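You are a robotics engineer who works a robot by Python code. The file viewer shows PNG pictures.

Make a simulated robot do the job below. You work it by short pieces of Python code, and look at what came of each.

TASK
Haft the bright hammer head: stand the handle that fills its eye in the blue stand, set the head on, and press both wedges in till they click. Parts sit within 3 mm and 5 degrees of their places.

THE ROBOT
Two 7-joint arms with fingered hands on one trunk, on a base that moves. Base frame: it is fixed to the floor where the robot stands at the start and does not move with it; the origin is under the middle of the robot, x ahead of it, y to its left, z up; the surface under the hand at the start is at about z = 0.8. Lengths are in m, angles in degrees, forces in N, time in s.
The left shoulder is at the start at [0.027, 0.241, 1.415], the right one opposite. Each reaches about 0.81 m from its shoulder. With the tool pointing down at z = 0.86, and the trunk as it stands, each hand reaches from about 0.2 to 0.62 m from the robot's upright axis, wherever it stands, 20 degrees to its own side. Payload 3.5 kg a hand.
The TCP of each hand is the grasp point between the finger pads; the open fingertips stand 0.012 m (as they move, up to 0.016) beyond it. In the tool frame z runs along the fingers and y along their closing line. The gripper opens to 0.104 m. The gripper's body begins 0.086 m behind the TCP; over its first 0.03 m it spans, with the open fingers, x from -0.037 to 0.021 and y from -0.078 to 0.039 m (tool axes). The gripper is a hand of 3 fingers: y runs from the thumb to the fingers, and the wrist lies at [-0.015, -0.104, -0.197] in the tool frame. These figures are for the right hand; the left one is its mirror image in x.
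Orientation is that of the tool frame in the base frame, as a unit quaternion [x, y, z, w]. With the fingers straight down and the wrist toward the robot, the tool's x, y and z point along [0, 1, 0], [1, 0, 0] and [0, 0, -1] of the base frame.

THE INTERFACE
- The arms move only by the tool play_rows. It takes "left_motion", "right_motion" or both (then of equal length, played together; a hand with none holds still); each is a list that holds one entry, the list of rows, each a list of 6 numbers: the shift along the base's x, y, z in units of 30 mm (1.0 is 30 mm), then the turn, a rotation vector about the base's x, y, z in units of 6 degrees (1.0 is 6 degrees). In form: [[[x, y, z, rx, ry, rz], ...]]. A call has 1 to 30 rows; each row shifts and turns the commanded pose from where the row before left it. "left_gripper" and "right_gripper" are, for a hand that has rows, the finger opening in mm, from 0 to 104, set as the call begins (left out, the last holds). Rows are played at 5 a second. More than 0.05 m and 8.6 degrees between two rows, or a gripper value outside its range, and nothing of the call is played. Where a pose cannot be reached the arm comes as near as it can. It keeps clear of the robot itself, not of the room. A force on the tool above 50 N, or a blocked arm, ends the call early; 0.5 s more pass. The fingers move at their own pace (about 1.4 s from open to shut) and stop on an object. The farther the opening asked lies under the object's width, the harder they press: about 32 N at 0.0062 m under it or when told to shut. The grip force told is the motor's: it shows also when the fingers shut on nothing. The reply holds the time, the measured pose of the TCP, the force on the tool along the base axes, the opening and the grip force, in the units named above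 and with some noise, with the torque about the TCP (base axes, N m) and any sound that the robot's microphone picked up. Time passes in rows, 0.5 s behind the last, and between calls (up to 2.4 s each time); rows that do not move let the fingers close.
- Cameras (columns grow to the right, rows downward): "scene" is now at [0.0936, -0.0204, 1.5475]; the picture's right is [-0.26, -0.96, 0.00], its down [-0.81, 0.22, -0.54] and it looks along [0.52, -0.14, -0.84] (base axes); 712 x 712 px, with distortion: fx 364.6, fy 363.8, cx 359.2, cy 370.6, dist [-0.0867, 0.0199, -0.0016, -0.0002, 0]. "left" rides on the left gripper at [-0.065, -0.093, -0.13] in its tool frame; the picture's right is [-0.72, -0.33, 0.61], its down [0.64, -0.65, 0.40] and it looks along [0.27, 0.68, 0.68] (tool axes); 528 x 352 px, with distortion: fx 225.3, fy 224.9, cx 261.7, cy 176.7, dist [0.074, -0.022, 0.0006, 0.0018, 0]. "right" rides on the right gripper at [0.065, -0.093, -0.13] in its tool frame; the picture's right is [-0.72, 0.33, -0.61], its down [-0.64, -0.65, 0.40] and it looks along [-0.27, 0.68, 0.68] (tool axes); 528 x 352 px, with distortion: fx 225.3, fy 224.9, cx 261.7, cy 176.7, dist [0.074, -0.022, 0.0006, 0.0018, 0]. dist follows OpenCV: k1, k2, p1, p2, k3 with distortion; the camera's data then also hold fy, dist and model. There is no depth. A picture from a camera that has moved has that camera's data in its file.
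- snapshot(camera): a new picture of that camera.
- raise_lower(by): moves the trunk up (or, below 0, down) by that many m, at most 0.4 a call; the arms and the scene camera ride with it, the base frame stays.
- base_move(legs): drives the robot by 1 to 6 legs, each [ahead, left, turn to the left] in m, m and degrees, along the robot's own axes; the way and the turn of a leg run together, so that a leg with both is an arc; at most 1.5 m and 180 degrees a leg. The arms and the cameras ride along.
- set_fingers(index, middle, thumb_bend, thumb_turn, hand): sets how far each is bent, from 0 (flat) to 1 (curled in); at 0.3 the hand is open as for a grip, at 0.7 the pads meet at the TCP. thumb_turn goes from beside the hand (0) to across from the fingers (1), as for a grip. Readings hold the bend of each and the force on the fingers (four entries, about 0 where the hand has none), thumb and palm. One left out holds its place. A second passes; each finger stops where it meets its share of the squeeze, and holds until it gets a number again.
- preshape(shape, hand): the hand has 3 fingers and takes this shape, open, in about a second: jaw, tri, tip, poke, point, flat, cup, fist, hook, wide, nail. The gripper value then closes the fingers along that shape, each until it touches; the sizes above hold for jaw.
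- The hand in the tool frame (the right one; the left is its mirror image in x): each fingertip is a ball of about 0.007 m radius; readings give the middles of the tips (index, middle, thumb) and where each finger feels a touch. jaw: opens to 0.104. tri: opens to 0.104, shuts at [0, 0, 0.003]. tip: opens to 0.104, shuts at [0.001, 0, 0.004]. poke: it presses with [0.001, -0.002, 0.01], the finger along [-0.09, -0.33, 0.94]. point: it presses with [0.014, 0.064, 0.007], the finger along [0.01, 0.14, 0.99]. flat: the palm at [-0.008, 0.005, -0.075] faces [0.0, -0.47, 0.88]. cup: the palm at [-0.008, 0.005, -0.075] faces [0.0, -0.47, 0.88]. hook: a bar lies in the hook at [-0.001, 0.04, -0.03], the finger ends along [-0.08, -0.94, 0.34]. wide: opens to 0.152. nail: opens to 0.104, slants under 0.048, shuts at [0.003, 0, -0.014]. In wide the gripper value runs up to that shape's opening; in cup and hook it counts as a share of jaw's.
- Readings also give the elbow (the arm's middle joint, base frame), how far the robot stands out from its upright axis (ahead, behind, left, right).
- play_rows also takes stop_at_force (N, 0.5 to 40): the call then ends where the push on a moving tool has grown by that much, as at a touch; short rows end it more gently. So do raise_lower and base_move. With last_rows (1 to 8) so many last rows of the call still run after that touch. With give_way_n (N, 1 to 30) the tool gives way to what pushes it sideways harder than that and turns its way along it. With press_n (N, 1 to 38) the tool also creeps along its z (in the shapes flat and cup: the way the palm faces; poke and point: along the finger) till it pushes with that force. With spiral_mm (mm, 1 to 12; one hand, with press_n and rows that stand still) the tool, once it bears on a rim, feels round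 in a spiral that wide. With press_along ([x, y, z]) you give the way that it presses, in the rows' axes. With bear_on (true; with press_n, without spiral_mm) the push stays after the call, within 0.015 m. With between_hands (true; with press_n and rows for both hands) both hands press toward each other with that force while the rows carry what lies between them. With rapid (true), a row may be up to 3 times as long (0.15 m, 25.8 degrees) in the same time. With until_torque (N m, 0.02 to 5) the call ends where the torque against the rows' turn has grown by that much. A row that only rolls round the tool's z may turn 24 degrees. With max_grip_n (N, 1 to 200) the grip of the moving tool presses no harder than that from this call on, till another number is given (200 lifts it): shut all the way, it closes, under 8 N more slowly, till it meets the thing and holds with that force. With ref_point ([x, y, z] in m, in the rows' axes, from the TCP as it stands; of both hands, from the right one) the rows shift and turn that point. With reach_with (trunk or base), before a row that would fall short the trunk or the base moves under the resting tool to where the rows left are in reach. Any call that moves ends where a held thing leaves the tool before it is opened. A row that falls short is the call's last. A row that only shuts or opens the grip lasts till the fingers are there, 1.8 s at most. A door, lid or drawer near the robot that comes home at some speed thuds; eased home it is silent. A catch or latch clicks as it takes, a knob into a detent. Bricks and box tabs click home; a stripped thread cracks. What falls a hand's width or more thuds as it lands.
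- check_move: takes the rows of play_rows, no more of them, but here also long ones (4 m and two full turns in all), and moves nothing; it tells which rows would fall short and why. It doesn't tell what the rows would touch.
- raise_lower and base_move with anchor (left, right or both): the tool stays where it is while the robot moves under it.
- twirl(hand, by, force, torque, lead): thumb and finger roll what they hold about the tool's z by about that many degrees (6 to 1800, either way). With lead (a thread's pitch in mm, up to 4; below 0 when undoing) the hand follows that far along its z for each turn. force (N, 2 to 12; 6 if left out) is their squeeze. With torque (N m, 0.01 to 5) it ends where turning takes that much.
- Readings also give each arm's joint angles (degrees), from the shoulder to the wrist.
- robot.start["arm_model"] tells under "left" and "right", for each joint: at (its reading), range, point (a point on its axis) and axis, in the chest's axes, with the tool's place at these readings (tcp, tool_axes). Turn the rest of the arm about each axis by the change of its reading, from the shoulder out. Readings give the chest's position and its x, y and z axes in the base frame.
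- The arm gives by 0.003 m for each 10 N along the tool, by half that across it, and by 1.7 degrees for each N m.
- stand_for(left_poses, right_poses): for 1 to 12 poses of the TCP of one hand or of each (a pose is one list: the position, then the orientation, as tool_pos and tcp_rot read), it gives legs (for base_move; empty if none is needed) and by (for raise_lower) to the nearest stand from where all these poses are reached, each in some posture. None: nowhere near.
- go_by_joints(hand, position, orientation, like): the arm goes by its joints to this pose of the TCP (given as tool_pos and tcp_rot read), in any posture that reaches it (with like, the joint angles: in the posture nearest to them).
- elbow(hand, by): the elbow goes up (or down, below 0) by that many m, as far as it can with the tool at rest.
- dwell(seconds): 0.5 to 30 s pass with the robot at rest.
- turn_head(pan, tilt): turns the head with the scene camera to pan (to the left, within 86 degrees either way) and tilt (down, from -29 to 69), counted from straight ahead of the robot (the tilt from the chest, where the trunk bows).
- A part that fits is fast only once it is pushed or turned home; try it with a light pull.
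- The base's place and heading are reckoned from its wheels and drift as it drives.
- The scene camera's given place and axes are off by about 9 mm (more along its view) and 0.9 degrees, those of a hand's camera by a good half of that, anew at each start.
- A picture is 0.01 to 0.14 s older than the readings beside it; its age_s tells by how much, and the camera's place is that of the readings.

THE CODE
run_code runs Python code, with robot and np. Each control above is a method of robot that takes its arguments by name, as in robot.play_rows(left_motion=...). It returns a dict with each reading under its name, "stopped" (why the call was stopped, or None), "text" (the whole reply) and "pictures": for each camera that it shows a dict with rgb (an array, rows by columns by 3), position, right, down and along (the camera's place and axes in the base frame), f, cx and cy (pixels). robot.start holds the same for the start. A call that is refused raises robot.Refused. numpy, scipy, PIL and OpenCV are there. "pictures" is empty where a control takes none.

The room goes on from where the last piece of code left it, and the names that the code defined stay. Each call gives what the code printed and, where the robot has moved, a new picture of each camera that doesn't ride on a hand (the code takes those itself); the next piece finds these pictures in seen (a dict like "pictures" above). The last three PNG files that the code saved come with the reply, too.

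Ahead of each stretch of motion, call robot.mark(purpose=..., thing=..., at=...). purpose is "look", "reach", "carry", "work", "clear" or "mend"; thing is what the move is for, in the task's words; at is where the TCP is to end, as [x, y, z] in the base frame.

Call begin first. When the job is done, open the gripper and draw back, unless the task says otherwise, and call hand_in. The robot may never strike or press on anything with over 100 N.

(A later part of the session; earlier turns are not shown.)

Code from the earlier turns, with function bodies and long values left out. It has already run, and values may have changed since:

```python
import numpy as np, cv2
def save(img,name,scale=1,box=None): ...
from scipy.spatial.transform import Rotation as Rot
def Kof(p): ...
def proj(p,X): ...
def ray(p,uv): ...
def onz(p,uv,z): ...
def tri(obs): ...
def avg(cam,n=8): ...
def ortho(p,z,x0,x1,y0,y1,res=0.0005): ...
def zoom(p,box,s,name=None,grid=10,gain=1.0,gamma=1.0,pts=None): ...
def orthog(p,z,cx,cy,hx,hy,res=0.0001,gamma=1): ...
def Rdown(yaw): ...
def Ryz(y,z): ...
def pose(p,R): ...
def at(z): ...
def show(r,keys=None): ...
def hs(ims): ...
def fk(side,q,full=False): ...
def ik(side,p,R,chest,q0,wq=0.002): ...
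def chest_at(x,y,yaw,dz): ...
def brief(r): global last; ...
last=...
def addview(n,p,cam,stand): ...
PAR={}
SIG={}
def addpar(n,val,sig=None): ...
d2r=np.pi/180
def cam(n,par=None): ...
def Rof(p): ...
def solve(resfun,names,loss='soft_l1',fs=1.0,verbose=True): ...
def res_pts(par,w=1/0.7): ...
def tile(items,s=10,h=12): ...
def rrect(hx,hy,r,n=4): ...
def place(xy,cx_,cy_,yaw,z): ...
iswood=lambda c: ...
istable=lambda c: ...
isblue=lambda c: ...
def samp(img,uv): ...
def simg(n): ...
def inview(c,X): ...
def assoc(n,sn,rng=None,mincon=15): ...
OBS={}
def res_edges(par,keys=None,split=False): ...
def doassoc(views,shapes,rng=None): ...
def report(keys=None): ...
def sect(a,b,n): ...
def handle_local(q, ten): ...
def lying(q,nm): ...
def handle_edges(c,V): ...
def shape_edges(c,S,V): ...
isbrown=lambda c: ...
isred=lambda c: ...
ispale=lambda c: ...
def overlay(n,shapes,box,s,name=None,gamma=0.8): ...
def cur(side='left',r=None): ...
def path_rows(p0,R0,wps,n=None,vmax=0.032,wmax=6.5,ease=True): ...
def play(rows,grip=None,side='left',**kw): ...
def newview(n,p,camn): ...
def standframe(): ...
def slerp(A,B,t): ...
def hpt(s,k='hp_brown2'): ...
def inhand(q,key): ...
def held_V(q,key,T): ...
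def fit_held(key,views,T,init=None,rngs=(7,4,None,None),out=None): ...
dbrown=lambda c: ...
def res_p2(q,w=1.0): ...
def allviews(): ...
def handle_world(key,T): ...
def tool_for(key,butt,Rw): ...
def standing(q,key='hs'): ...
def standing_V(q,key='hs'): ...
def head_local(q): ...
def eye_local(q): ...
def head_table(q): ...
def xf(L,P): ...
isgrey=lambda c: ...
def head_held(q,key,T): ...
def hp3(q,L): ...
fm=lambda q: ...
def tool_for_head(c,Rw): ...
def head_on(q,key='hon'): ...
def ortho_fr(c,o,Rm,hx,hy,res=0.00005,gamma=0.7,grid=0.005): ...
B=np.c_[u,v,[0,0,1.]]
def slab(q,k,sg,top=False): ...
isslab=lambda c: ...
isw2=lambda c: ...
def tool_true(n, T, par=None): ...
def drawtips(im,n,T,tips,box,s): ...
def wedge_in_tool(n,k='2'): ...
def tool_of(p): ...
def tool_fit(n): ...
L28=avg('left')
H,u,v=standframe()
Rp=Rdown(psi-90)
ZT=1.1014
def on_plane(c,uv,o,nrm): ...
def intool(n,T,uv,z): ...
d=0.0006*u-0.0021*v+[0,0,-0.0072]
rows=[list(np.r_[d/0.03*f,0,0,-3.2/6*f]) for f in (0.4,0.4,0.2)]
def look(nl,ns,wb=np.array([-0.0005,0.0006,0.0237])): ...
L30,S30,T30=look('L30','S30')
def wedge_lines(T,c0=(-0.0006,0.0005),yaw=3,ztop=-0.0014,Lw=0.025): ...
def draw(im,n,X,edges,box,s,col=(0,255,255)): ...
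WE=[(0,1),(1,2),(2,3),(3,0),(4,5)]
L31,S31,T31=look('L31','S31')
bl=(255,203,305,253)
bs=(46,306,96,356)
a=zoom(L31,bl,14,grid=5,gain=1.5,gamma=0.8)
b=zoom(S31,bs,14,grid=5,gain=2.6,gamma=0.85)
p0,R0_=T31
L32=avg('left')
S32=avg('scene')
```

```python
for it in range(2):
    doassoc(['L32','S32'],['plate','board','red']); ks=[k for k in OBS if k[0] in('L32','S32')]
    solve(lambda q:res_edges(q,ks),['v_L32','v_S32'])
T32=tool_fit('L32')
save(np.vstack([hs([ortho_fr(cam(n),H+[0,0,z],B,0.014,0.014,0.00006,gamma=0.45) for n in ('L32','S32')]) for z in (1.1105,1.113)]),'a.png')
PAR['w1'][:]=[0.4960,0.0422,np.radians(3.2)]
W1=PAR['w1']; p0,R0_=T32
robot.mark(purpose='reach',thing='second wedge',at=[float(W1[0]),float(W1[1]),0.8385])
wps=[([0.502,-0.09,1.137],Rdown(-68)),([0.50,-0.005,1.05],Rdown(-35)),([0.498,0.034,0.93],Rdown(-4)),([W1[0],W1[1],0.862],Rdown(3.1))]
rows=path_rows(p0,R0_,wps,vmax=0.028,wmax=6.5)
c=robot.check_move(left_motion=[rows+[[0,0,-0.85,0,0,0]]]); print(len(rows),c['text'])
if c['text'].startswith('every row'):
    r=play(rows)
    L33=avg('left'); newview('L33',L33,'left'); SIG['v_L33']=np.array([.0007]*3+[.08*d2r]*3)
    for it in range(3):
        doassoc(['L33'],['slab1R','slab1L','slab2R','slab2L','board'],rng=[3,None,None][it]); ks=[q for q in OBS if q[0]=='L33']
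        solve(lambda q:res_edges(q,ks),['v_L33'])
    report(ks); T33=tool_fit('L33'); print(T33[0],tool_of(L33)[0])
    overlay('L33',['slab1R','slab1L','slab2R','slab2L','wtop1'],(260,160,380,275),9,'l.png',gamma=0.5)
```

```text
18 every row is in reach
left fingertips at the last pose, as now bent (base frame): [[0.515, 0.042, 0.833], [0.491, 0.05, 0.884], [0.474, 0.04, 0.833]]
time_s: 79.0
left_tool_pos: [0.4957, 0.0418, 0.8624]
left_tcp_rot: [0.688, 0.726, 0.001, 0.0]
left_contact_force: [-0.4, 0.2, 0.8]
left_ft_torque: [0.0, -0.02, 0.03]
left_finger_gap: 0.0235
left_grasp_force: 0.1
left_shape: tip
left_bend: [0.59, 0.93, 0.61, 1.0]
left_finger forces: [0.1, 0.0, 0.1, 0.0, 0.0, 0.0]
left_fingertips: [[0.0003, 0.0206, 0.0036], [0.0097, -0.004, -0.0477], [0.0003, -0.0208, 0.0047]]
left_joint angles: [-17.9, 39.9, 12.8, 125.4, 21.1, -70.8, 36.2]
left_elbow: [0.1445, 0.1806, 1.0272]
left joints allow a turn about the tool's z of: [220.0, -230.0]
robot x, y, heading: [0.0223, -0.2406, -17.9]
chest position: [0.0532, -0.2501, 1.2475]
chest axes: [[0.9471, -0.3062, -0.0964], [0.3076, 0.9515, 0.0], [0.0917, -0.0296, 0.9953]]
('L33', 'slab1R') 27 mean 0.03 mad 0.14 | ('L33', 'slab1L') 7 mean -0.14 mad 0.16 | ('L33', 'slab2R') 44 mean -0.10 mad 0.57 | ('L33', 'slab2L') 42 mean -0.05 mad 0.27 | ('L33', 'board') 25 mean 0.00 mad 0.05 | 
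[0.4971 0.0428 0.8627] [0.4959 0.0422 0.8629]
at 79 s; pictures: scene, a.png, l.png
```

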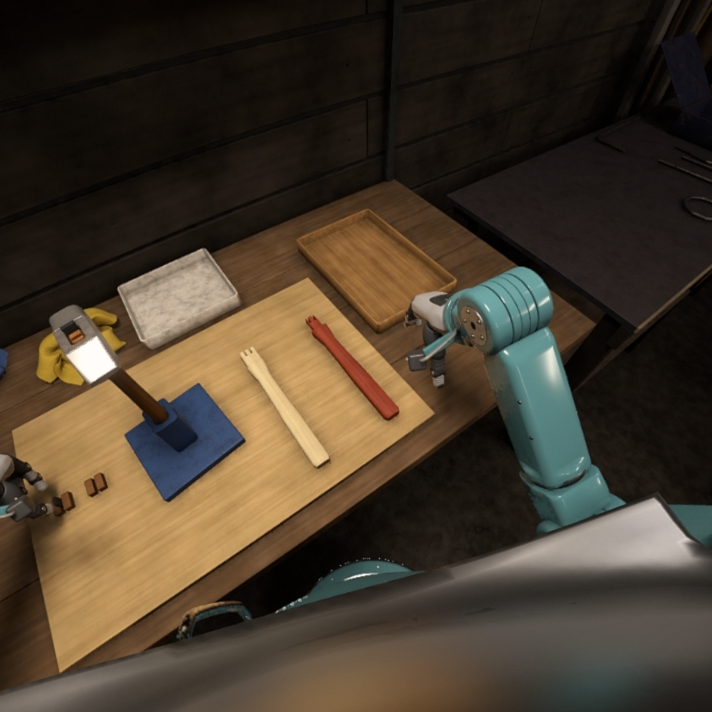

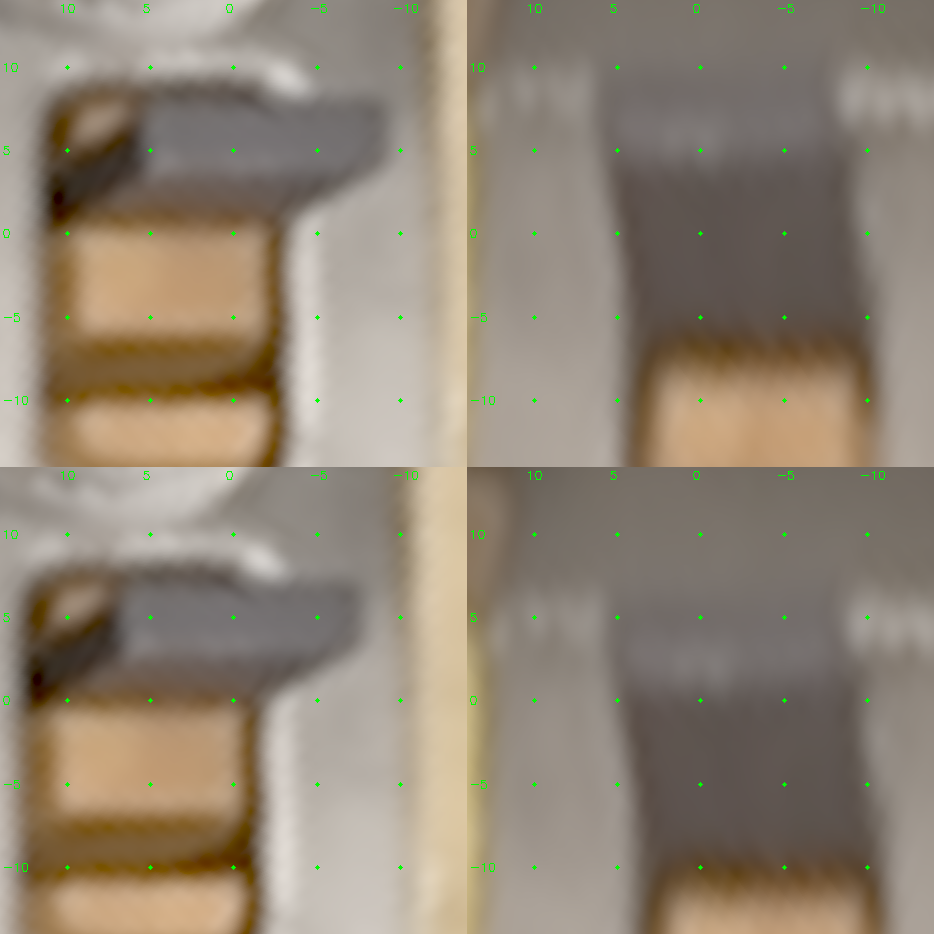

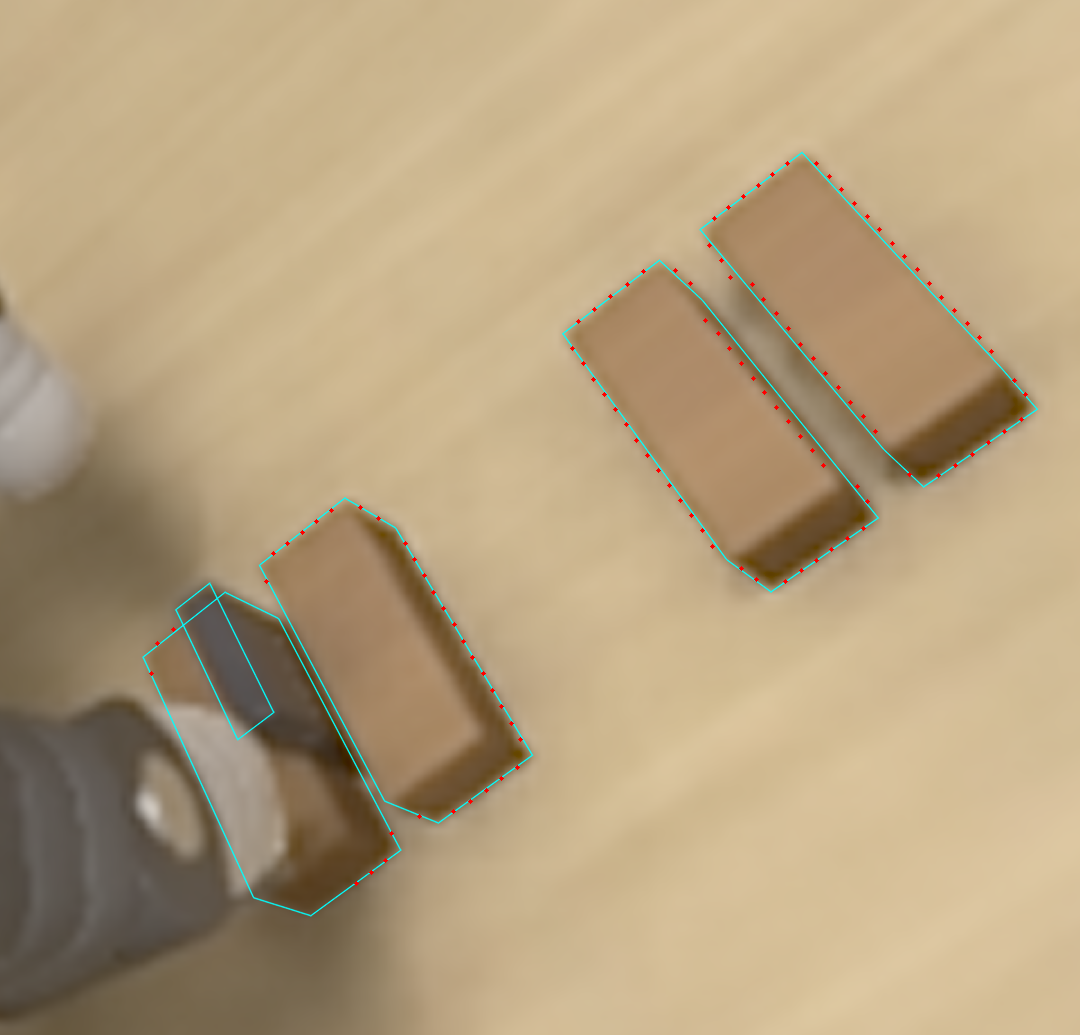

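```python
tg=np.array([0.4962,0.0422,0.8388])
rows=path_rows(T33[0],T33[1],[(tg,Rdown(3.1))],n=5)
r=play(rows,stop_at_force=3)
L34=avg('left'); newview('L34',L34,'left'); SIG['v_L34']=np.array([.0007]*3+[.08*d2r]*3); PAR['v_L34']=PAR['v_L33'].copy()
for it in range(3):
    doassoc(['L34'],['slab1R','slab2R','slab2L','board'],rng=[3,None,None][it]); ks=[q for q in OBS if q[0]=='L34']
    solve(lambda q:res_edges(q,ks),['v_L34'])
T34=tool_fit('L34'); wt=np.array([*PAR['w1'][:2],PAR['wd'][2]]); e=T34[1].T@(wt-T34[0]); print(T34[0],'wedge top in tool',e*1000)
box=(235,190,305,260); save(hs([overlay('L34',['slab1R','wtop1'],box,9,gamma=0.5),overlay('L26',['slab2R','wtop2'],box,9,gamma=0.5)]),'l.png')
```

```text
time_s: 80.4
left_tool_pos: [0.4958, 0.0421, 0.8391]
left_tcp_rot: [0.688, 0.726, 0.001, -0.001]
left_contact_force: [0.1, 1.2, 0.3]
left_ft_torque: [-0.02, 0.02, 0.02]
left_finger_gap: 0.0235
left_grasp_force: 0.1
left_shape: tip
left_bend: [0.59, 0.93, 0.61, 1.0]
left_finger forces: [0.0, 0.0, 0.0, 0.0, 0.0, 0.1]
left_fingertips: [[0.0003, 0.0206, 0.0036], [0.0097, -0.004, -0.0477], [0.0003, -0.0208, 0.0047]]
left_joint angles: [-18.5, 39.0, 10.4, 122.6, 18.7, -67.0, 36.8]
left_elbow: [0.1402, 0.1783, 1.0222]
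left joints allow a turn about the tool's z of: [220.0, -230.0]
robot x, y, heading: [0.0223, -0.2406, -17.9]
chest position: [0.0527, -0.25, 1.245]
chest axes: [[0.947, -0.3061, -0.0978], [0.3076, 0.9515, 0.0], [0.093, -0.03, 0.9952]]
[0.4954 0.042  0.8384] wedge top in tool [ 0.1803  0.6174 -2.2479]
at 80 s; pictures: scene, l.png
```

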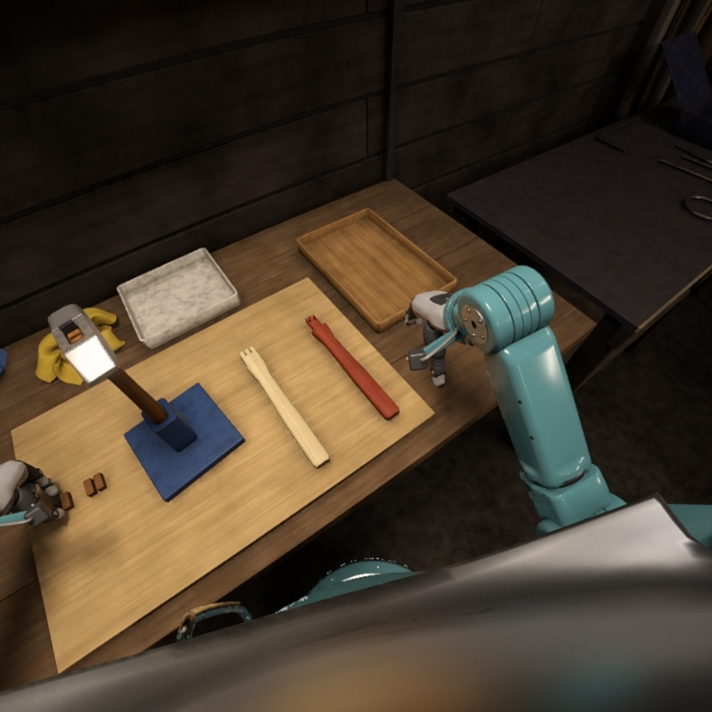

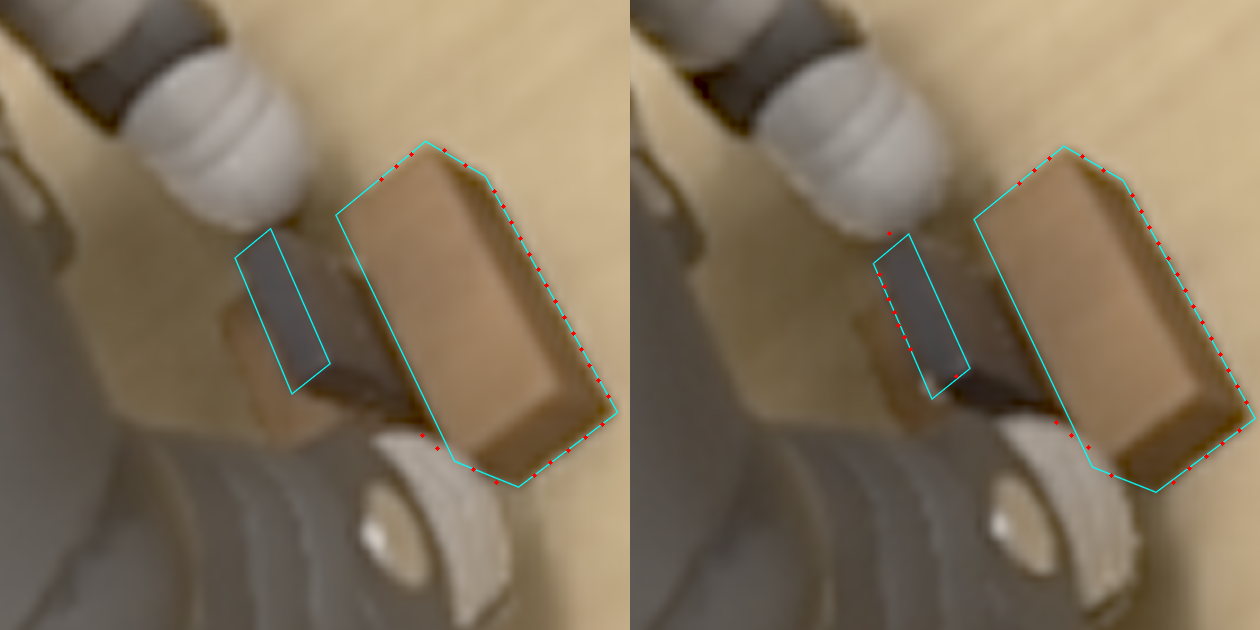

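```python
r=play([[0.03,0.015,0.015,0,0,0]]+[[0]*6]*4,grip=0,max_grip_n=4.5)
ff=r['left_finger forces']
if ff[0]>3 and ff[4]>3 and r['left_finger_gap']>0.006:
    robot.mark(purpose='carry',thing='second wedge',at=[0.492,-0.168,1.114])
    r=play([[0,0,0.1,0,0,0],[0,0,0.2,0,0,0],[0,0,0.27,0,0,0],[0,0,0.27,0,0,0]])
L35=avg('left'); save(hs([zoom(L35,(245,200,305,260),11,gamma=0.5,grid=5),zoom(L28,(245,200,305,260),11,gamma=0.5,grid=5)]),'l.png')
```

```text
time_s: 81.9
left_tool_pos: [0.4957, 0.0421, 0.8392]
left_tcp_rot: [0.688, 0.726, 0.001, -0.001]
left_contact_force: [-1.2, -0.5, -0.3]
left_mean force: [0.15, -0.06, 0.31]
left_ft_torque: [0.0, 0.0, -0.05]
left_finger_gap: 0.005
left_grasp_force: 4.0
left_shape: tip
left_bend: [0.64, 0.96, 0.68, 1.0]
left_finger forces: [6.0, 0.0, 0.1, 0.0, 6.2, 0.1]
left_fingertips: [[0.0009, 0.0122, 0.0052], [0.0095, -0.0037, -0.0534], [-0.0003, -0.0132, 0.0036]]
left_touch: [[-0.0002, 0.008, 0.0054], -, [-0.0001, -0.0067, 0.004]]
left_joint angles: [-18.5, 39.1, 10.6, 122.5, 18.9, -66.9, 36.7]
left_elbow: [0.1424, 0.1767, 1.0232]
left joints allow a turn about the tool's z of: [220.0, -230.0]
robot x, y, heading: [0.0223, -0.2406, -17.9]
chest position: [0.0526, -0.2501, 1.245]
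chest axes: [[0.947, -0.3061, -0.0977], [0.3076, 0.9515, 0.0], [0.0929, -0.0301, 0.9952]]
at 82 s; pictures: scene, l.png
```

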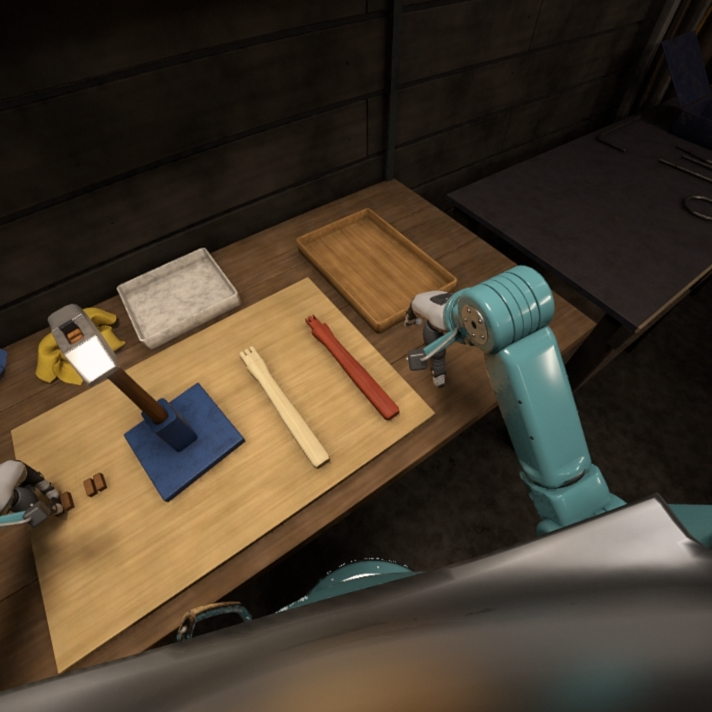

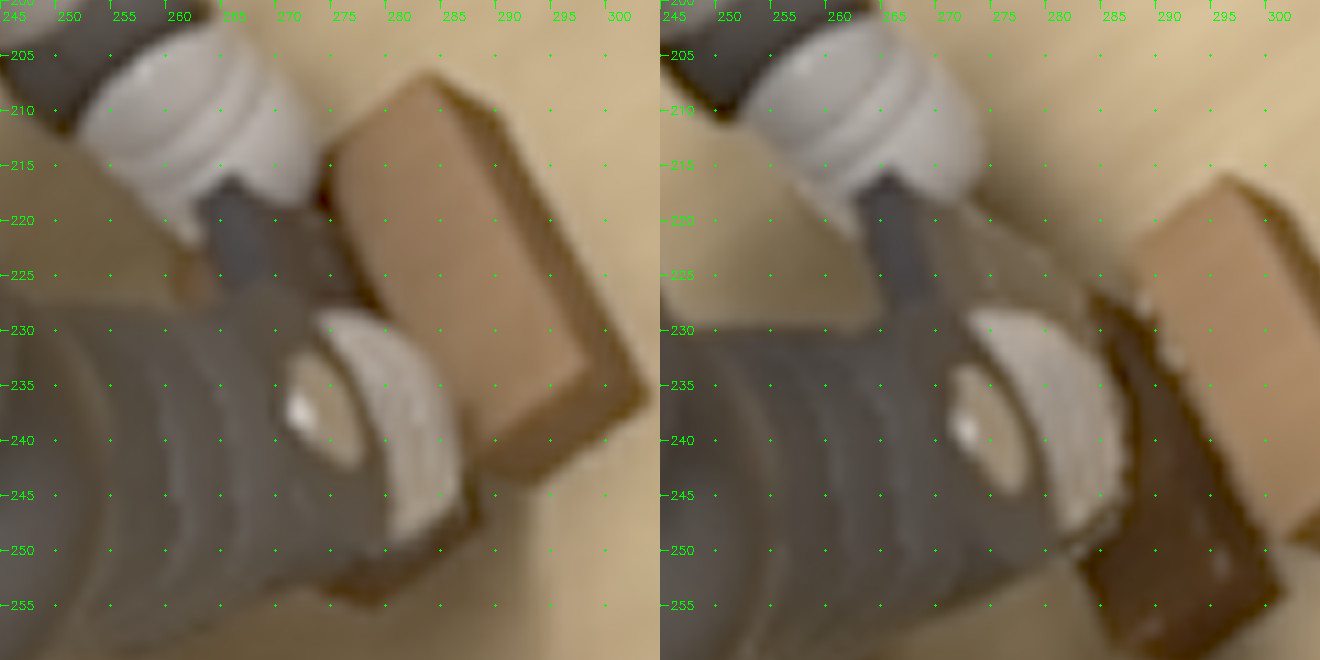

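```python
robot.mark(purpose='carry',thing='second wedge',at=[0.492,-0.168,1.114])
p0,R0_=tool_of(L35)
hov=H-0.0046*u+0.0002*v+[0,0,1.1315]
lift=[[0,0,0.1,0,0,0],[0,0,0.22,0,0,0],[0,0,0.35,0,0,0]]; p1=p0+[0,0,0.0201]
wps=[([0.497,0.036,0.94],Rdown(-4)),([0.496,-0.005,1.06],Rdown(-35)),([0.492,-0.09,1.14],Rdown(-68)),(hov,Rp)]
rest=path_rows(p1,R0_,wps,vmax=0.026,wmax=6); rest[0]=list(np.array(rest[0])+np.array(rest[1])*0.35); rest[1]=list(np.array(rest[1])*0.65)
rows=lift+rest
c=robot.check_move(left_motion=[rows+[[0,0,-0.7,0,0,0]]]); print(len(rows),c['text'])
if c['text'].startswith('every row'):
    r=play(rows)
    L36,S36,T36=look('L36','S36')
    bl=(255,208,305,258); bs=(36,300,86,350)
    a=zoom(L36,bl,14,grid=5,gain=1.5,gamma=0.8); b=zoom(S36,bs,14,grid=5,gain=3,gamma=0.85); save(hs([a,b]),'a.png')
    draw(a,'L36',wedge_lines(T36,yaw=0),WE,bl,14); draw(b,'S36',wedge_lines(T36,yaw=0),WE,bs,14); save(hs([a,b]),'l.png')
```

```text
22 every row is in reach
left fingertips at the last pose, as now bent (base frame): [[0.494, -0.181, 1.107], [0.5, -0.164, 1.165], [0.489, -0.156, 1.108]]
time_s: 86.9
left_tool_pos: [0.4919, -0.1706, 1.1313]
left_tcp_rot: [0.996, 0.094, 0.001, -0.002]
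left_contact_force: [0.0, 0.4, -0.5]
left_ft_torque: [0.01, -0.03, 0.03]
left_finger_gap: 0.0047
left_grasp_force: 4.6
left_shape: tip
left_bend: [0.64, 0.99, 0.68, 1.0]
left_finger forces: [5.9, 0.1, 0.0, 0.0, 5.9, 0.1]
left_fingertips: [[0.0009, 0.0122, 0.0052], [0.0084, -0.0028, -0.0559], [-0.0003, -0.0132, 0.0036]]
left_touch: [[0.0003, 0.0078, 0.0052], -, [-0.0002, -0.0075, 0.0043]]
left_joint angles: [-27.2, 124.6, 35.3, 116.9, 131.0, -41.0, -26.9]
left_elbow: [0.3324, 0.1619, 1.3871]
left joints allow a turn about the tool's z of: [110.0, -30.0]
robot x, y, heading: [0.0223, -0.2406, -17.9]
chest position: [0.0531, -0.2506, 1.2467]
chest axes: [[0.947, -0.3061, -0.0971], [0.3076, 0.9515, 0.0], [0.0924, -0.0299, 0.9953]]
tool uvz [  -4.5503   -0.1725 1130.6043] [ 0.2573 -0.1625 -0.1776] wedge bottom [  -4.966    -0.6792 1106.9005]
at 87 s; pictures: scene, a.png, l.png
```

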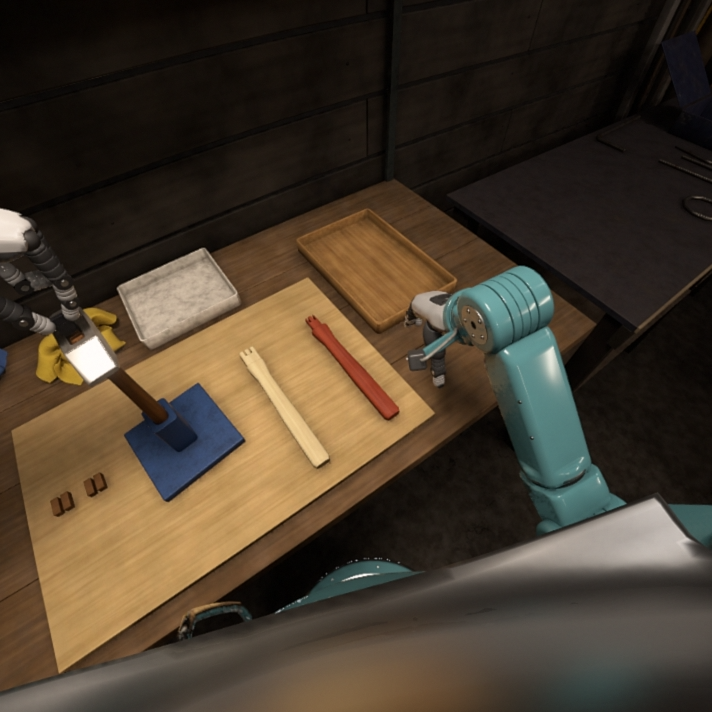

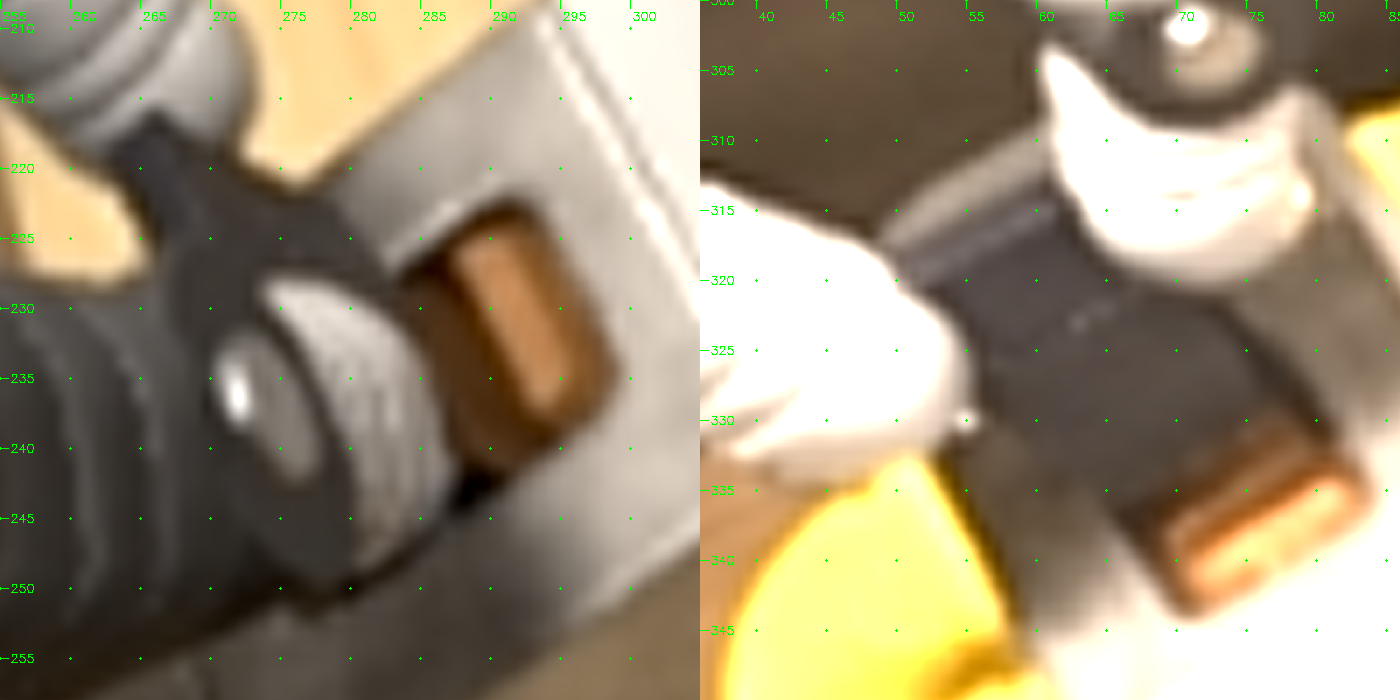

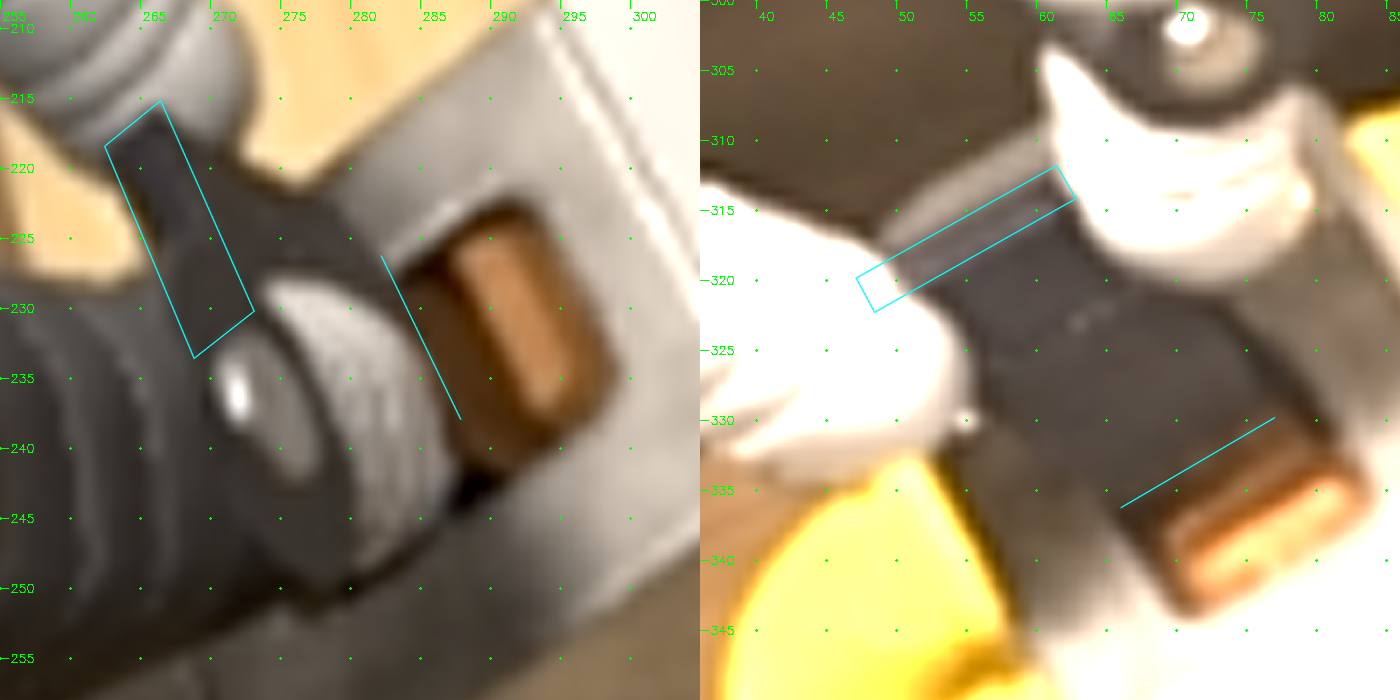

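```python
save(hs([ortho_fr(cam(n),H+[0,0,ZT],B,0.018,0.018,0.00006,gamma=0.45) for n in ('L36','S36')]),'a.png')
d=0.0004*v
rows=[list(np.r_[(d/2+[0,0,-0.0018])/0.03,0,0,0])]*2+[[0,0,-0.0018/0.03,0,0,0]]*7
r=play(rows,stop_at_force=3)
L37,S37,T37=look('L37','S37')
bl=(255,203,305,253); bs=(46,306,96,356)
a=zoom(L37,bl,14,grid=5,gain=1.5,gamma=0.8); b=zoom(S37,bs,14,grid=5,gain=2.6,gamma=0.85)
draw(a,'L37',wedge_lines(T37,yaw=0),WE,bl,14); draw(b,'S37',wedge_lines(T37,yaw=0),WE,bs,14); save(hs([a,b]),'l.png')
```

```text
time_s: 89.2
left_tool_pos: [0.4911, -0.1696, 1.1165]
left_tcp_rot: [0.996, 0.094, 0.001, -0.001]
left_contact_force: [0.7, 0.1, 0.2]
left_ft_torque: [-0.01, -0.01, 0.02]
left_finger_gap: 0.0047
left_grasp_force: 4.5
left_shape: tip
left_bend: [0.64, 0.99, 0.68, 1.0]
left_finger forces: [5.9, 0.1, 0.0, 0.0, 6.1, 0.0]
left_fingertips: [[0.0009, 0.0122, 0.0052], [0.0084, -0.0028, -0.0559], [-0.0003, -0.0132, 0.0036]]
left_touch: [[0.0, 0.0078, 0.0055], -, [0.0005, -0.0072, 0.0045]]
left_joint angles: [-28.6, 124.5, 34.3, 117.9, 129.3, -38.5, -26.6]
left_elbow: [0.3382, 0.1638, 1.384]
left joints allow a turn about the tool's z of: [110.0, -30.0]
robot x, y, heading: [0.0223, -0.2406, -17.9]
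chest position: [0.0532, -0.2506, 1.2467]
chest axes: [[0.947, -0.3061, -0.0971], [0.3076, 0.9515, 0.0], [0.0924, -0.0298, 0.9953]]
tool uvz [  -4.7418   -1.0071 1116.2276] [ 0.2245 -0.0951 -0.0963] wedge bottom [  -5.1867   -1.5224 1092.5245]
at 89 s; pictures: scene, a.png, l.png
```

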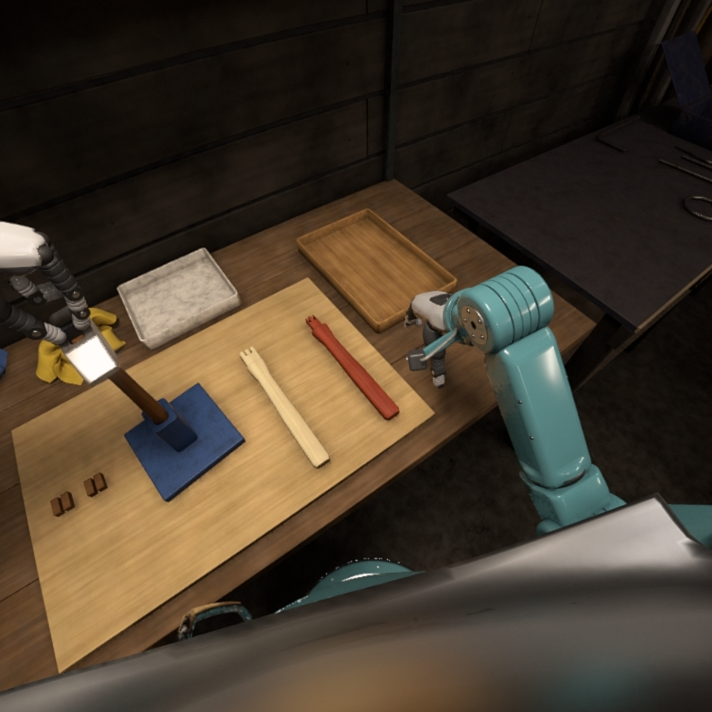

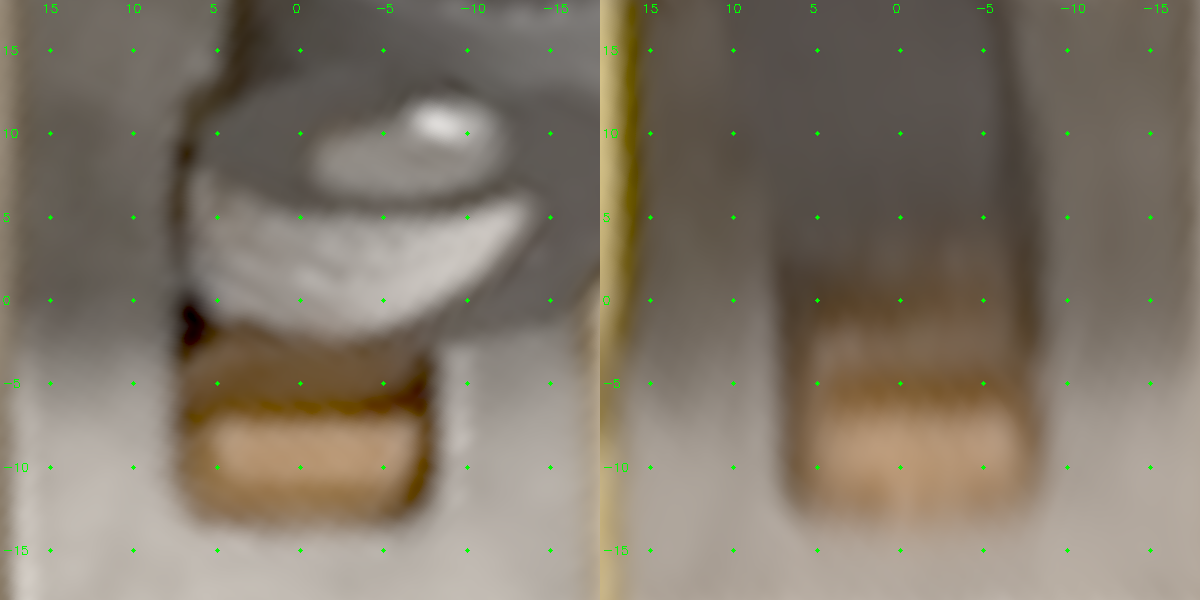

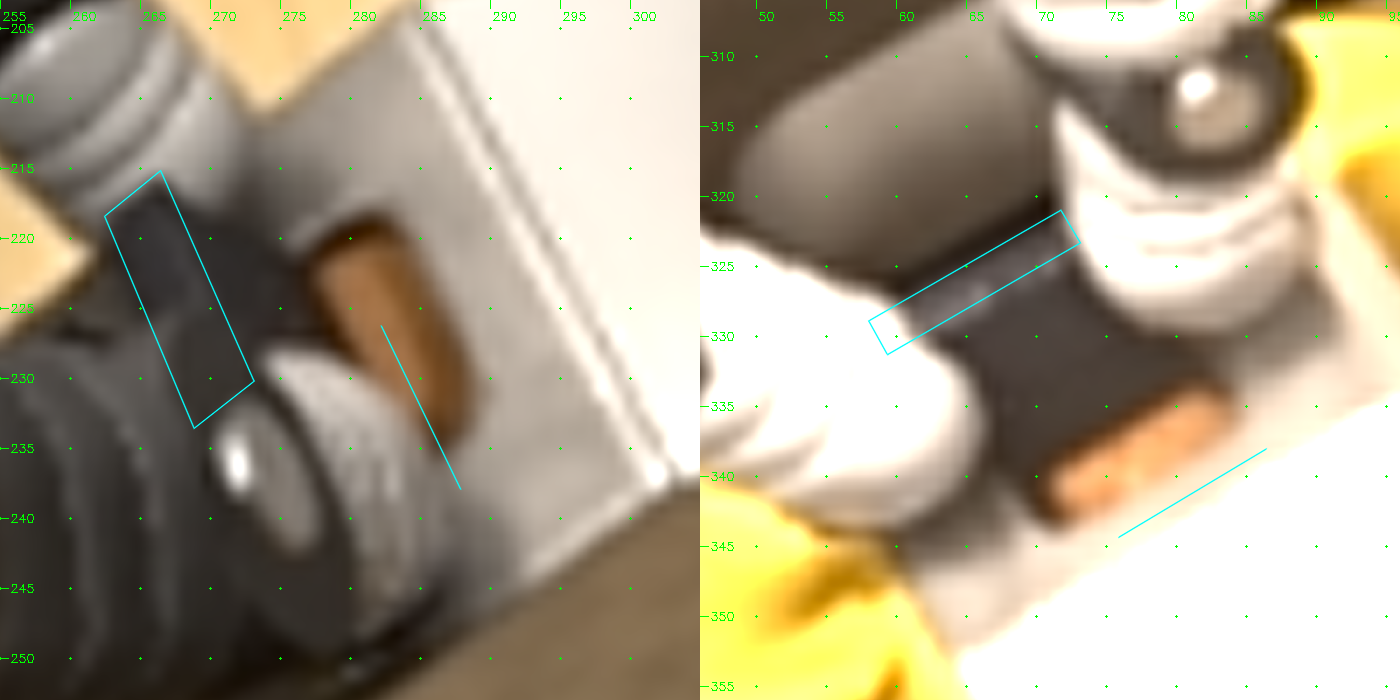

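```python
f=np.array([0.09,-0.33,0.94]); f/=np.linalg.norm(f); pk=np.array([-0.001,-0.002,0.01])
a=Rp@f; ax=np.cross(a,[0,0,-1.]); Rpk=Rot.from_rotvec(ax/np.linalg.norm(ax)*np.arccos(-a[2])).as_matrix()@Rp
p0,R0_=T37; pre=H+0.0056*u-0.0005*v+[0,0,1.1115+0.021]-Rpk@pk
rows=[[0]*6]+path_rows(p0,R0_,[(p0+[0,0,0.017],R0_),(pre,Rpk)],n=7)
c=robot.check_move(left_motion=[rows+[[0,0,-1,0,0,0]]]); print(c['text'],pre)
if c['text'].startswith('every row'):
    robot.mark(purpose='clear',thing='second wedge',at=list(map(float,pre)))
    r=play(rows,grip=25)
    robot.mark(purpose='reach',thing='first wedge',at=list(map(float,pre-[0,0,0.021])))
    r=robot.preshape(shape='poke',hand='left'); brief(r)
    L38,S38,T38=look('L38','S38')
    save(hs([zoom(L38,(230,170,340,280),6,gamma=0.6),zoom(S38,(10,265,120,375),6,gamma=0.6)]),'a.png')
```

```text
every row is in reach
left fingertips at the last pose, as now bent (base frame): [[0.506, -0.177, 1.112], [0.514, -0.142, 1.164], [0.501, -0.154, 1.105]] [ 0.5039 -0.1648  1.1425]
time_s: 92.3
left_tool_pos: [0.5049, -0.1629, 1.1421]
left_tcp_rot: [0.981, 0.092, -0.029, 0.169]
left_contact_force: [0.1, 0.1, -0.9]
left_ft_torque: [0.02, -0.05, -0.02]
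left_finger_gap: 0.0267
left_grasp_force: 0.0
left_shape: tip
left_bend: [0.6, 0.93, 0.6, 1.0]
left_finger forces: [0.0, 0.1, 0.1, 0.1, 0.1, 0.0]
left_fingertips: [[0.0005, 0.0198, 0.004], [0.0089, -0.0038, -0.0483], [-0.0005, -0.0197, 0.0042]]
left_joint angles: [-36.3, 108.1, 43.0, 114.3, 142.8, -39.2, -45.1]
left_elbow: [0.3176, 0.212, 1.3154]
left joints allow a turn about the tool's z of: [160.0, -50.0]
robot x, y, heading: [0.0223, -0.2406, -17.9]
chest position: [0.0532, -0.2507, 1.2467]
chest axes: [[0.947, -0.3061, -0.0972], [0.3076, 0.9515, 0.0001], [0.0924, -0.0299, 0.9953]]
time_s: 93.9
left_tool_pos: [0.5046, -0.1629, 1.1421]
left_tcp_rot: [0.981, 0.092, -0.029, 0.169]
left_contact_force: [-0.2, 0.4, 0.3]
left_ft_torque: [0.01, 0.04, 0.0]
left_finger_gap: 0.0001
left_grasp_force: 0.1
left_shape: poke
left_bend: [0.59, 0.9, 0.0, 0.07]
left_finger forces: [0.1, 0.0, 0.0, 0.0, 0.1, 0.1]
left_fingertips: [[-0.0002, 0.0135, 0.007], [0.009, -0.003, -0.0411], [-0.0356, 0.0401, -0.0303]]
left_joint angles: [-36.2, 108.2, 42.9, 114.4, 142.7, -39.2, -44.9]
left_elbow: [0.3183, 0.2124, 1.3171]
robot x, y, heading: [0.0223, -0.2406, -17.9]
chest position: [0.0532, -0.2506, 1.2467]
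chest axes: [[0.947, -0.3061, -0.0971], [0.3076, 0.9515, 0.0], [0.0924, -0.0299, 0.9953]]
tool uvz [   7.7549    1.9435 1141.37  ] [-19.5144   1.5207  -0.2531] wedge bottom [   5.1498   -6.2681 1119.2774]
at 94 s; pictures: scene, a.png
```

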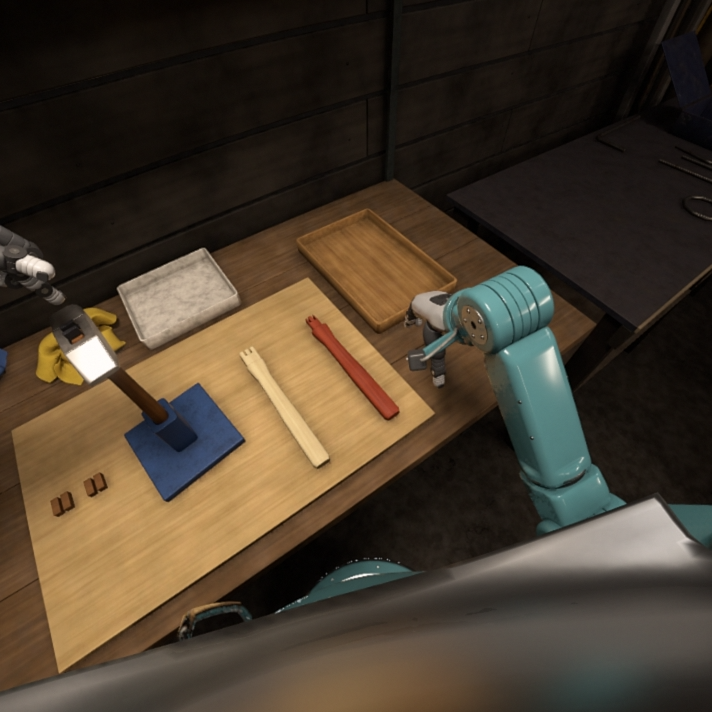

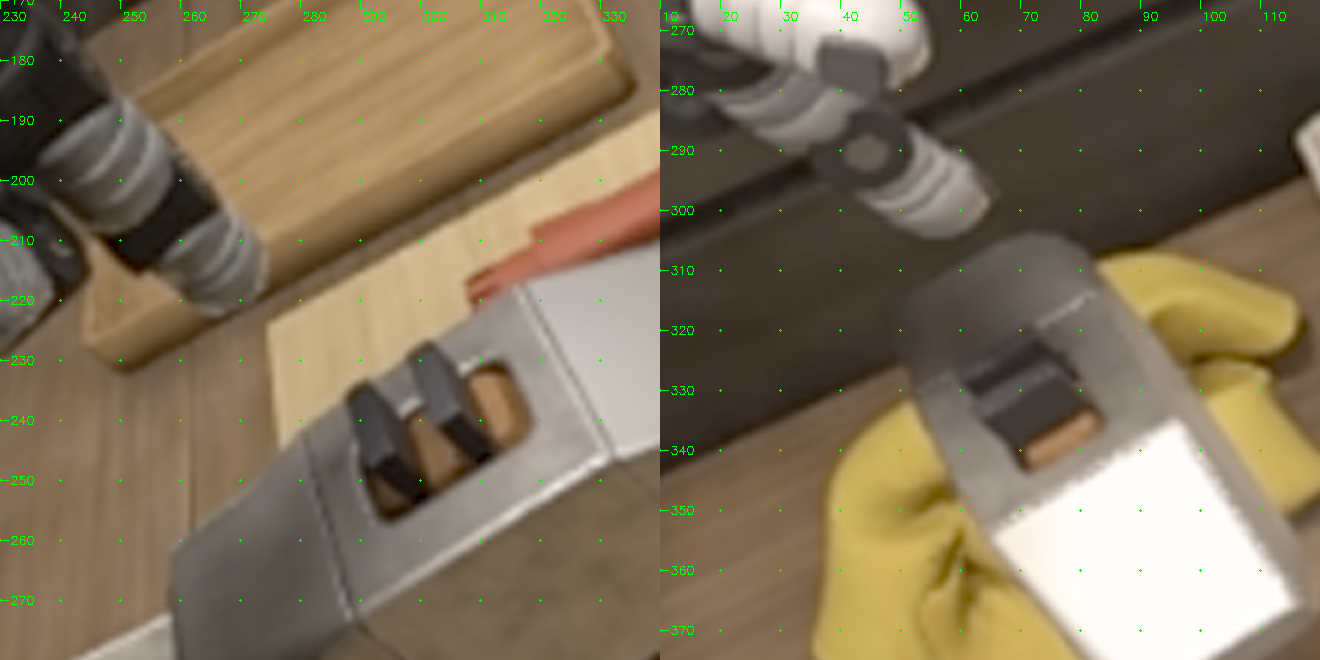

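```python
print(robot.check_move(left_motion=[[[0]*6]])['text'])
L39=avg('left'); S39=avg('scene'); print(np.abs(L39['rgb']-L38['rgb']).mean())
save(L39['rgb'],'l.png',2); zoom(S39,(0,180,160,400),5,'a.png',grid=20,gamma=0.7)
print(T38[0]+np.array(last['left_fingertips'])@T38[1].T)
```

```text
every row is in reach
left fingertips at the last pose, as now bent (base frame): [[0.506, -0.179, 1.141], [0.513, -0.146, 1.18], [0.477, -0.197, 1.188]]
1.8308035970500458
[[ 0.5061 -0.1786  1.1392]
 [ 0.5133 -0.1457  1.1783]
 [ 0.4773 -0.1968  1.186 ]]
at 94 s; pictures: scene, l.png, a.png
```

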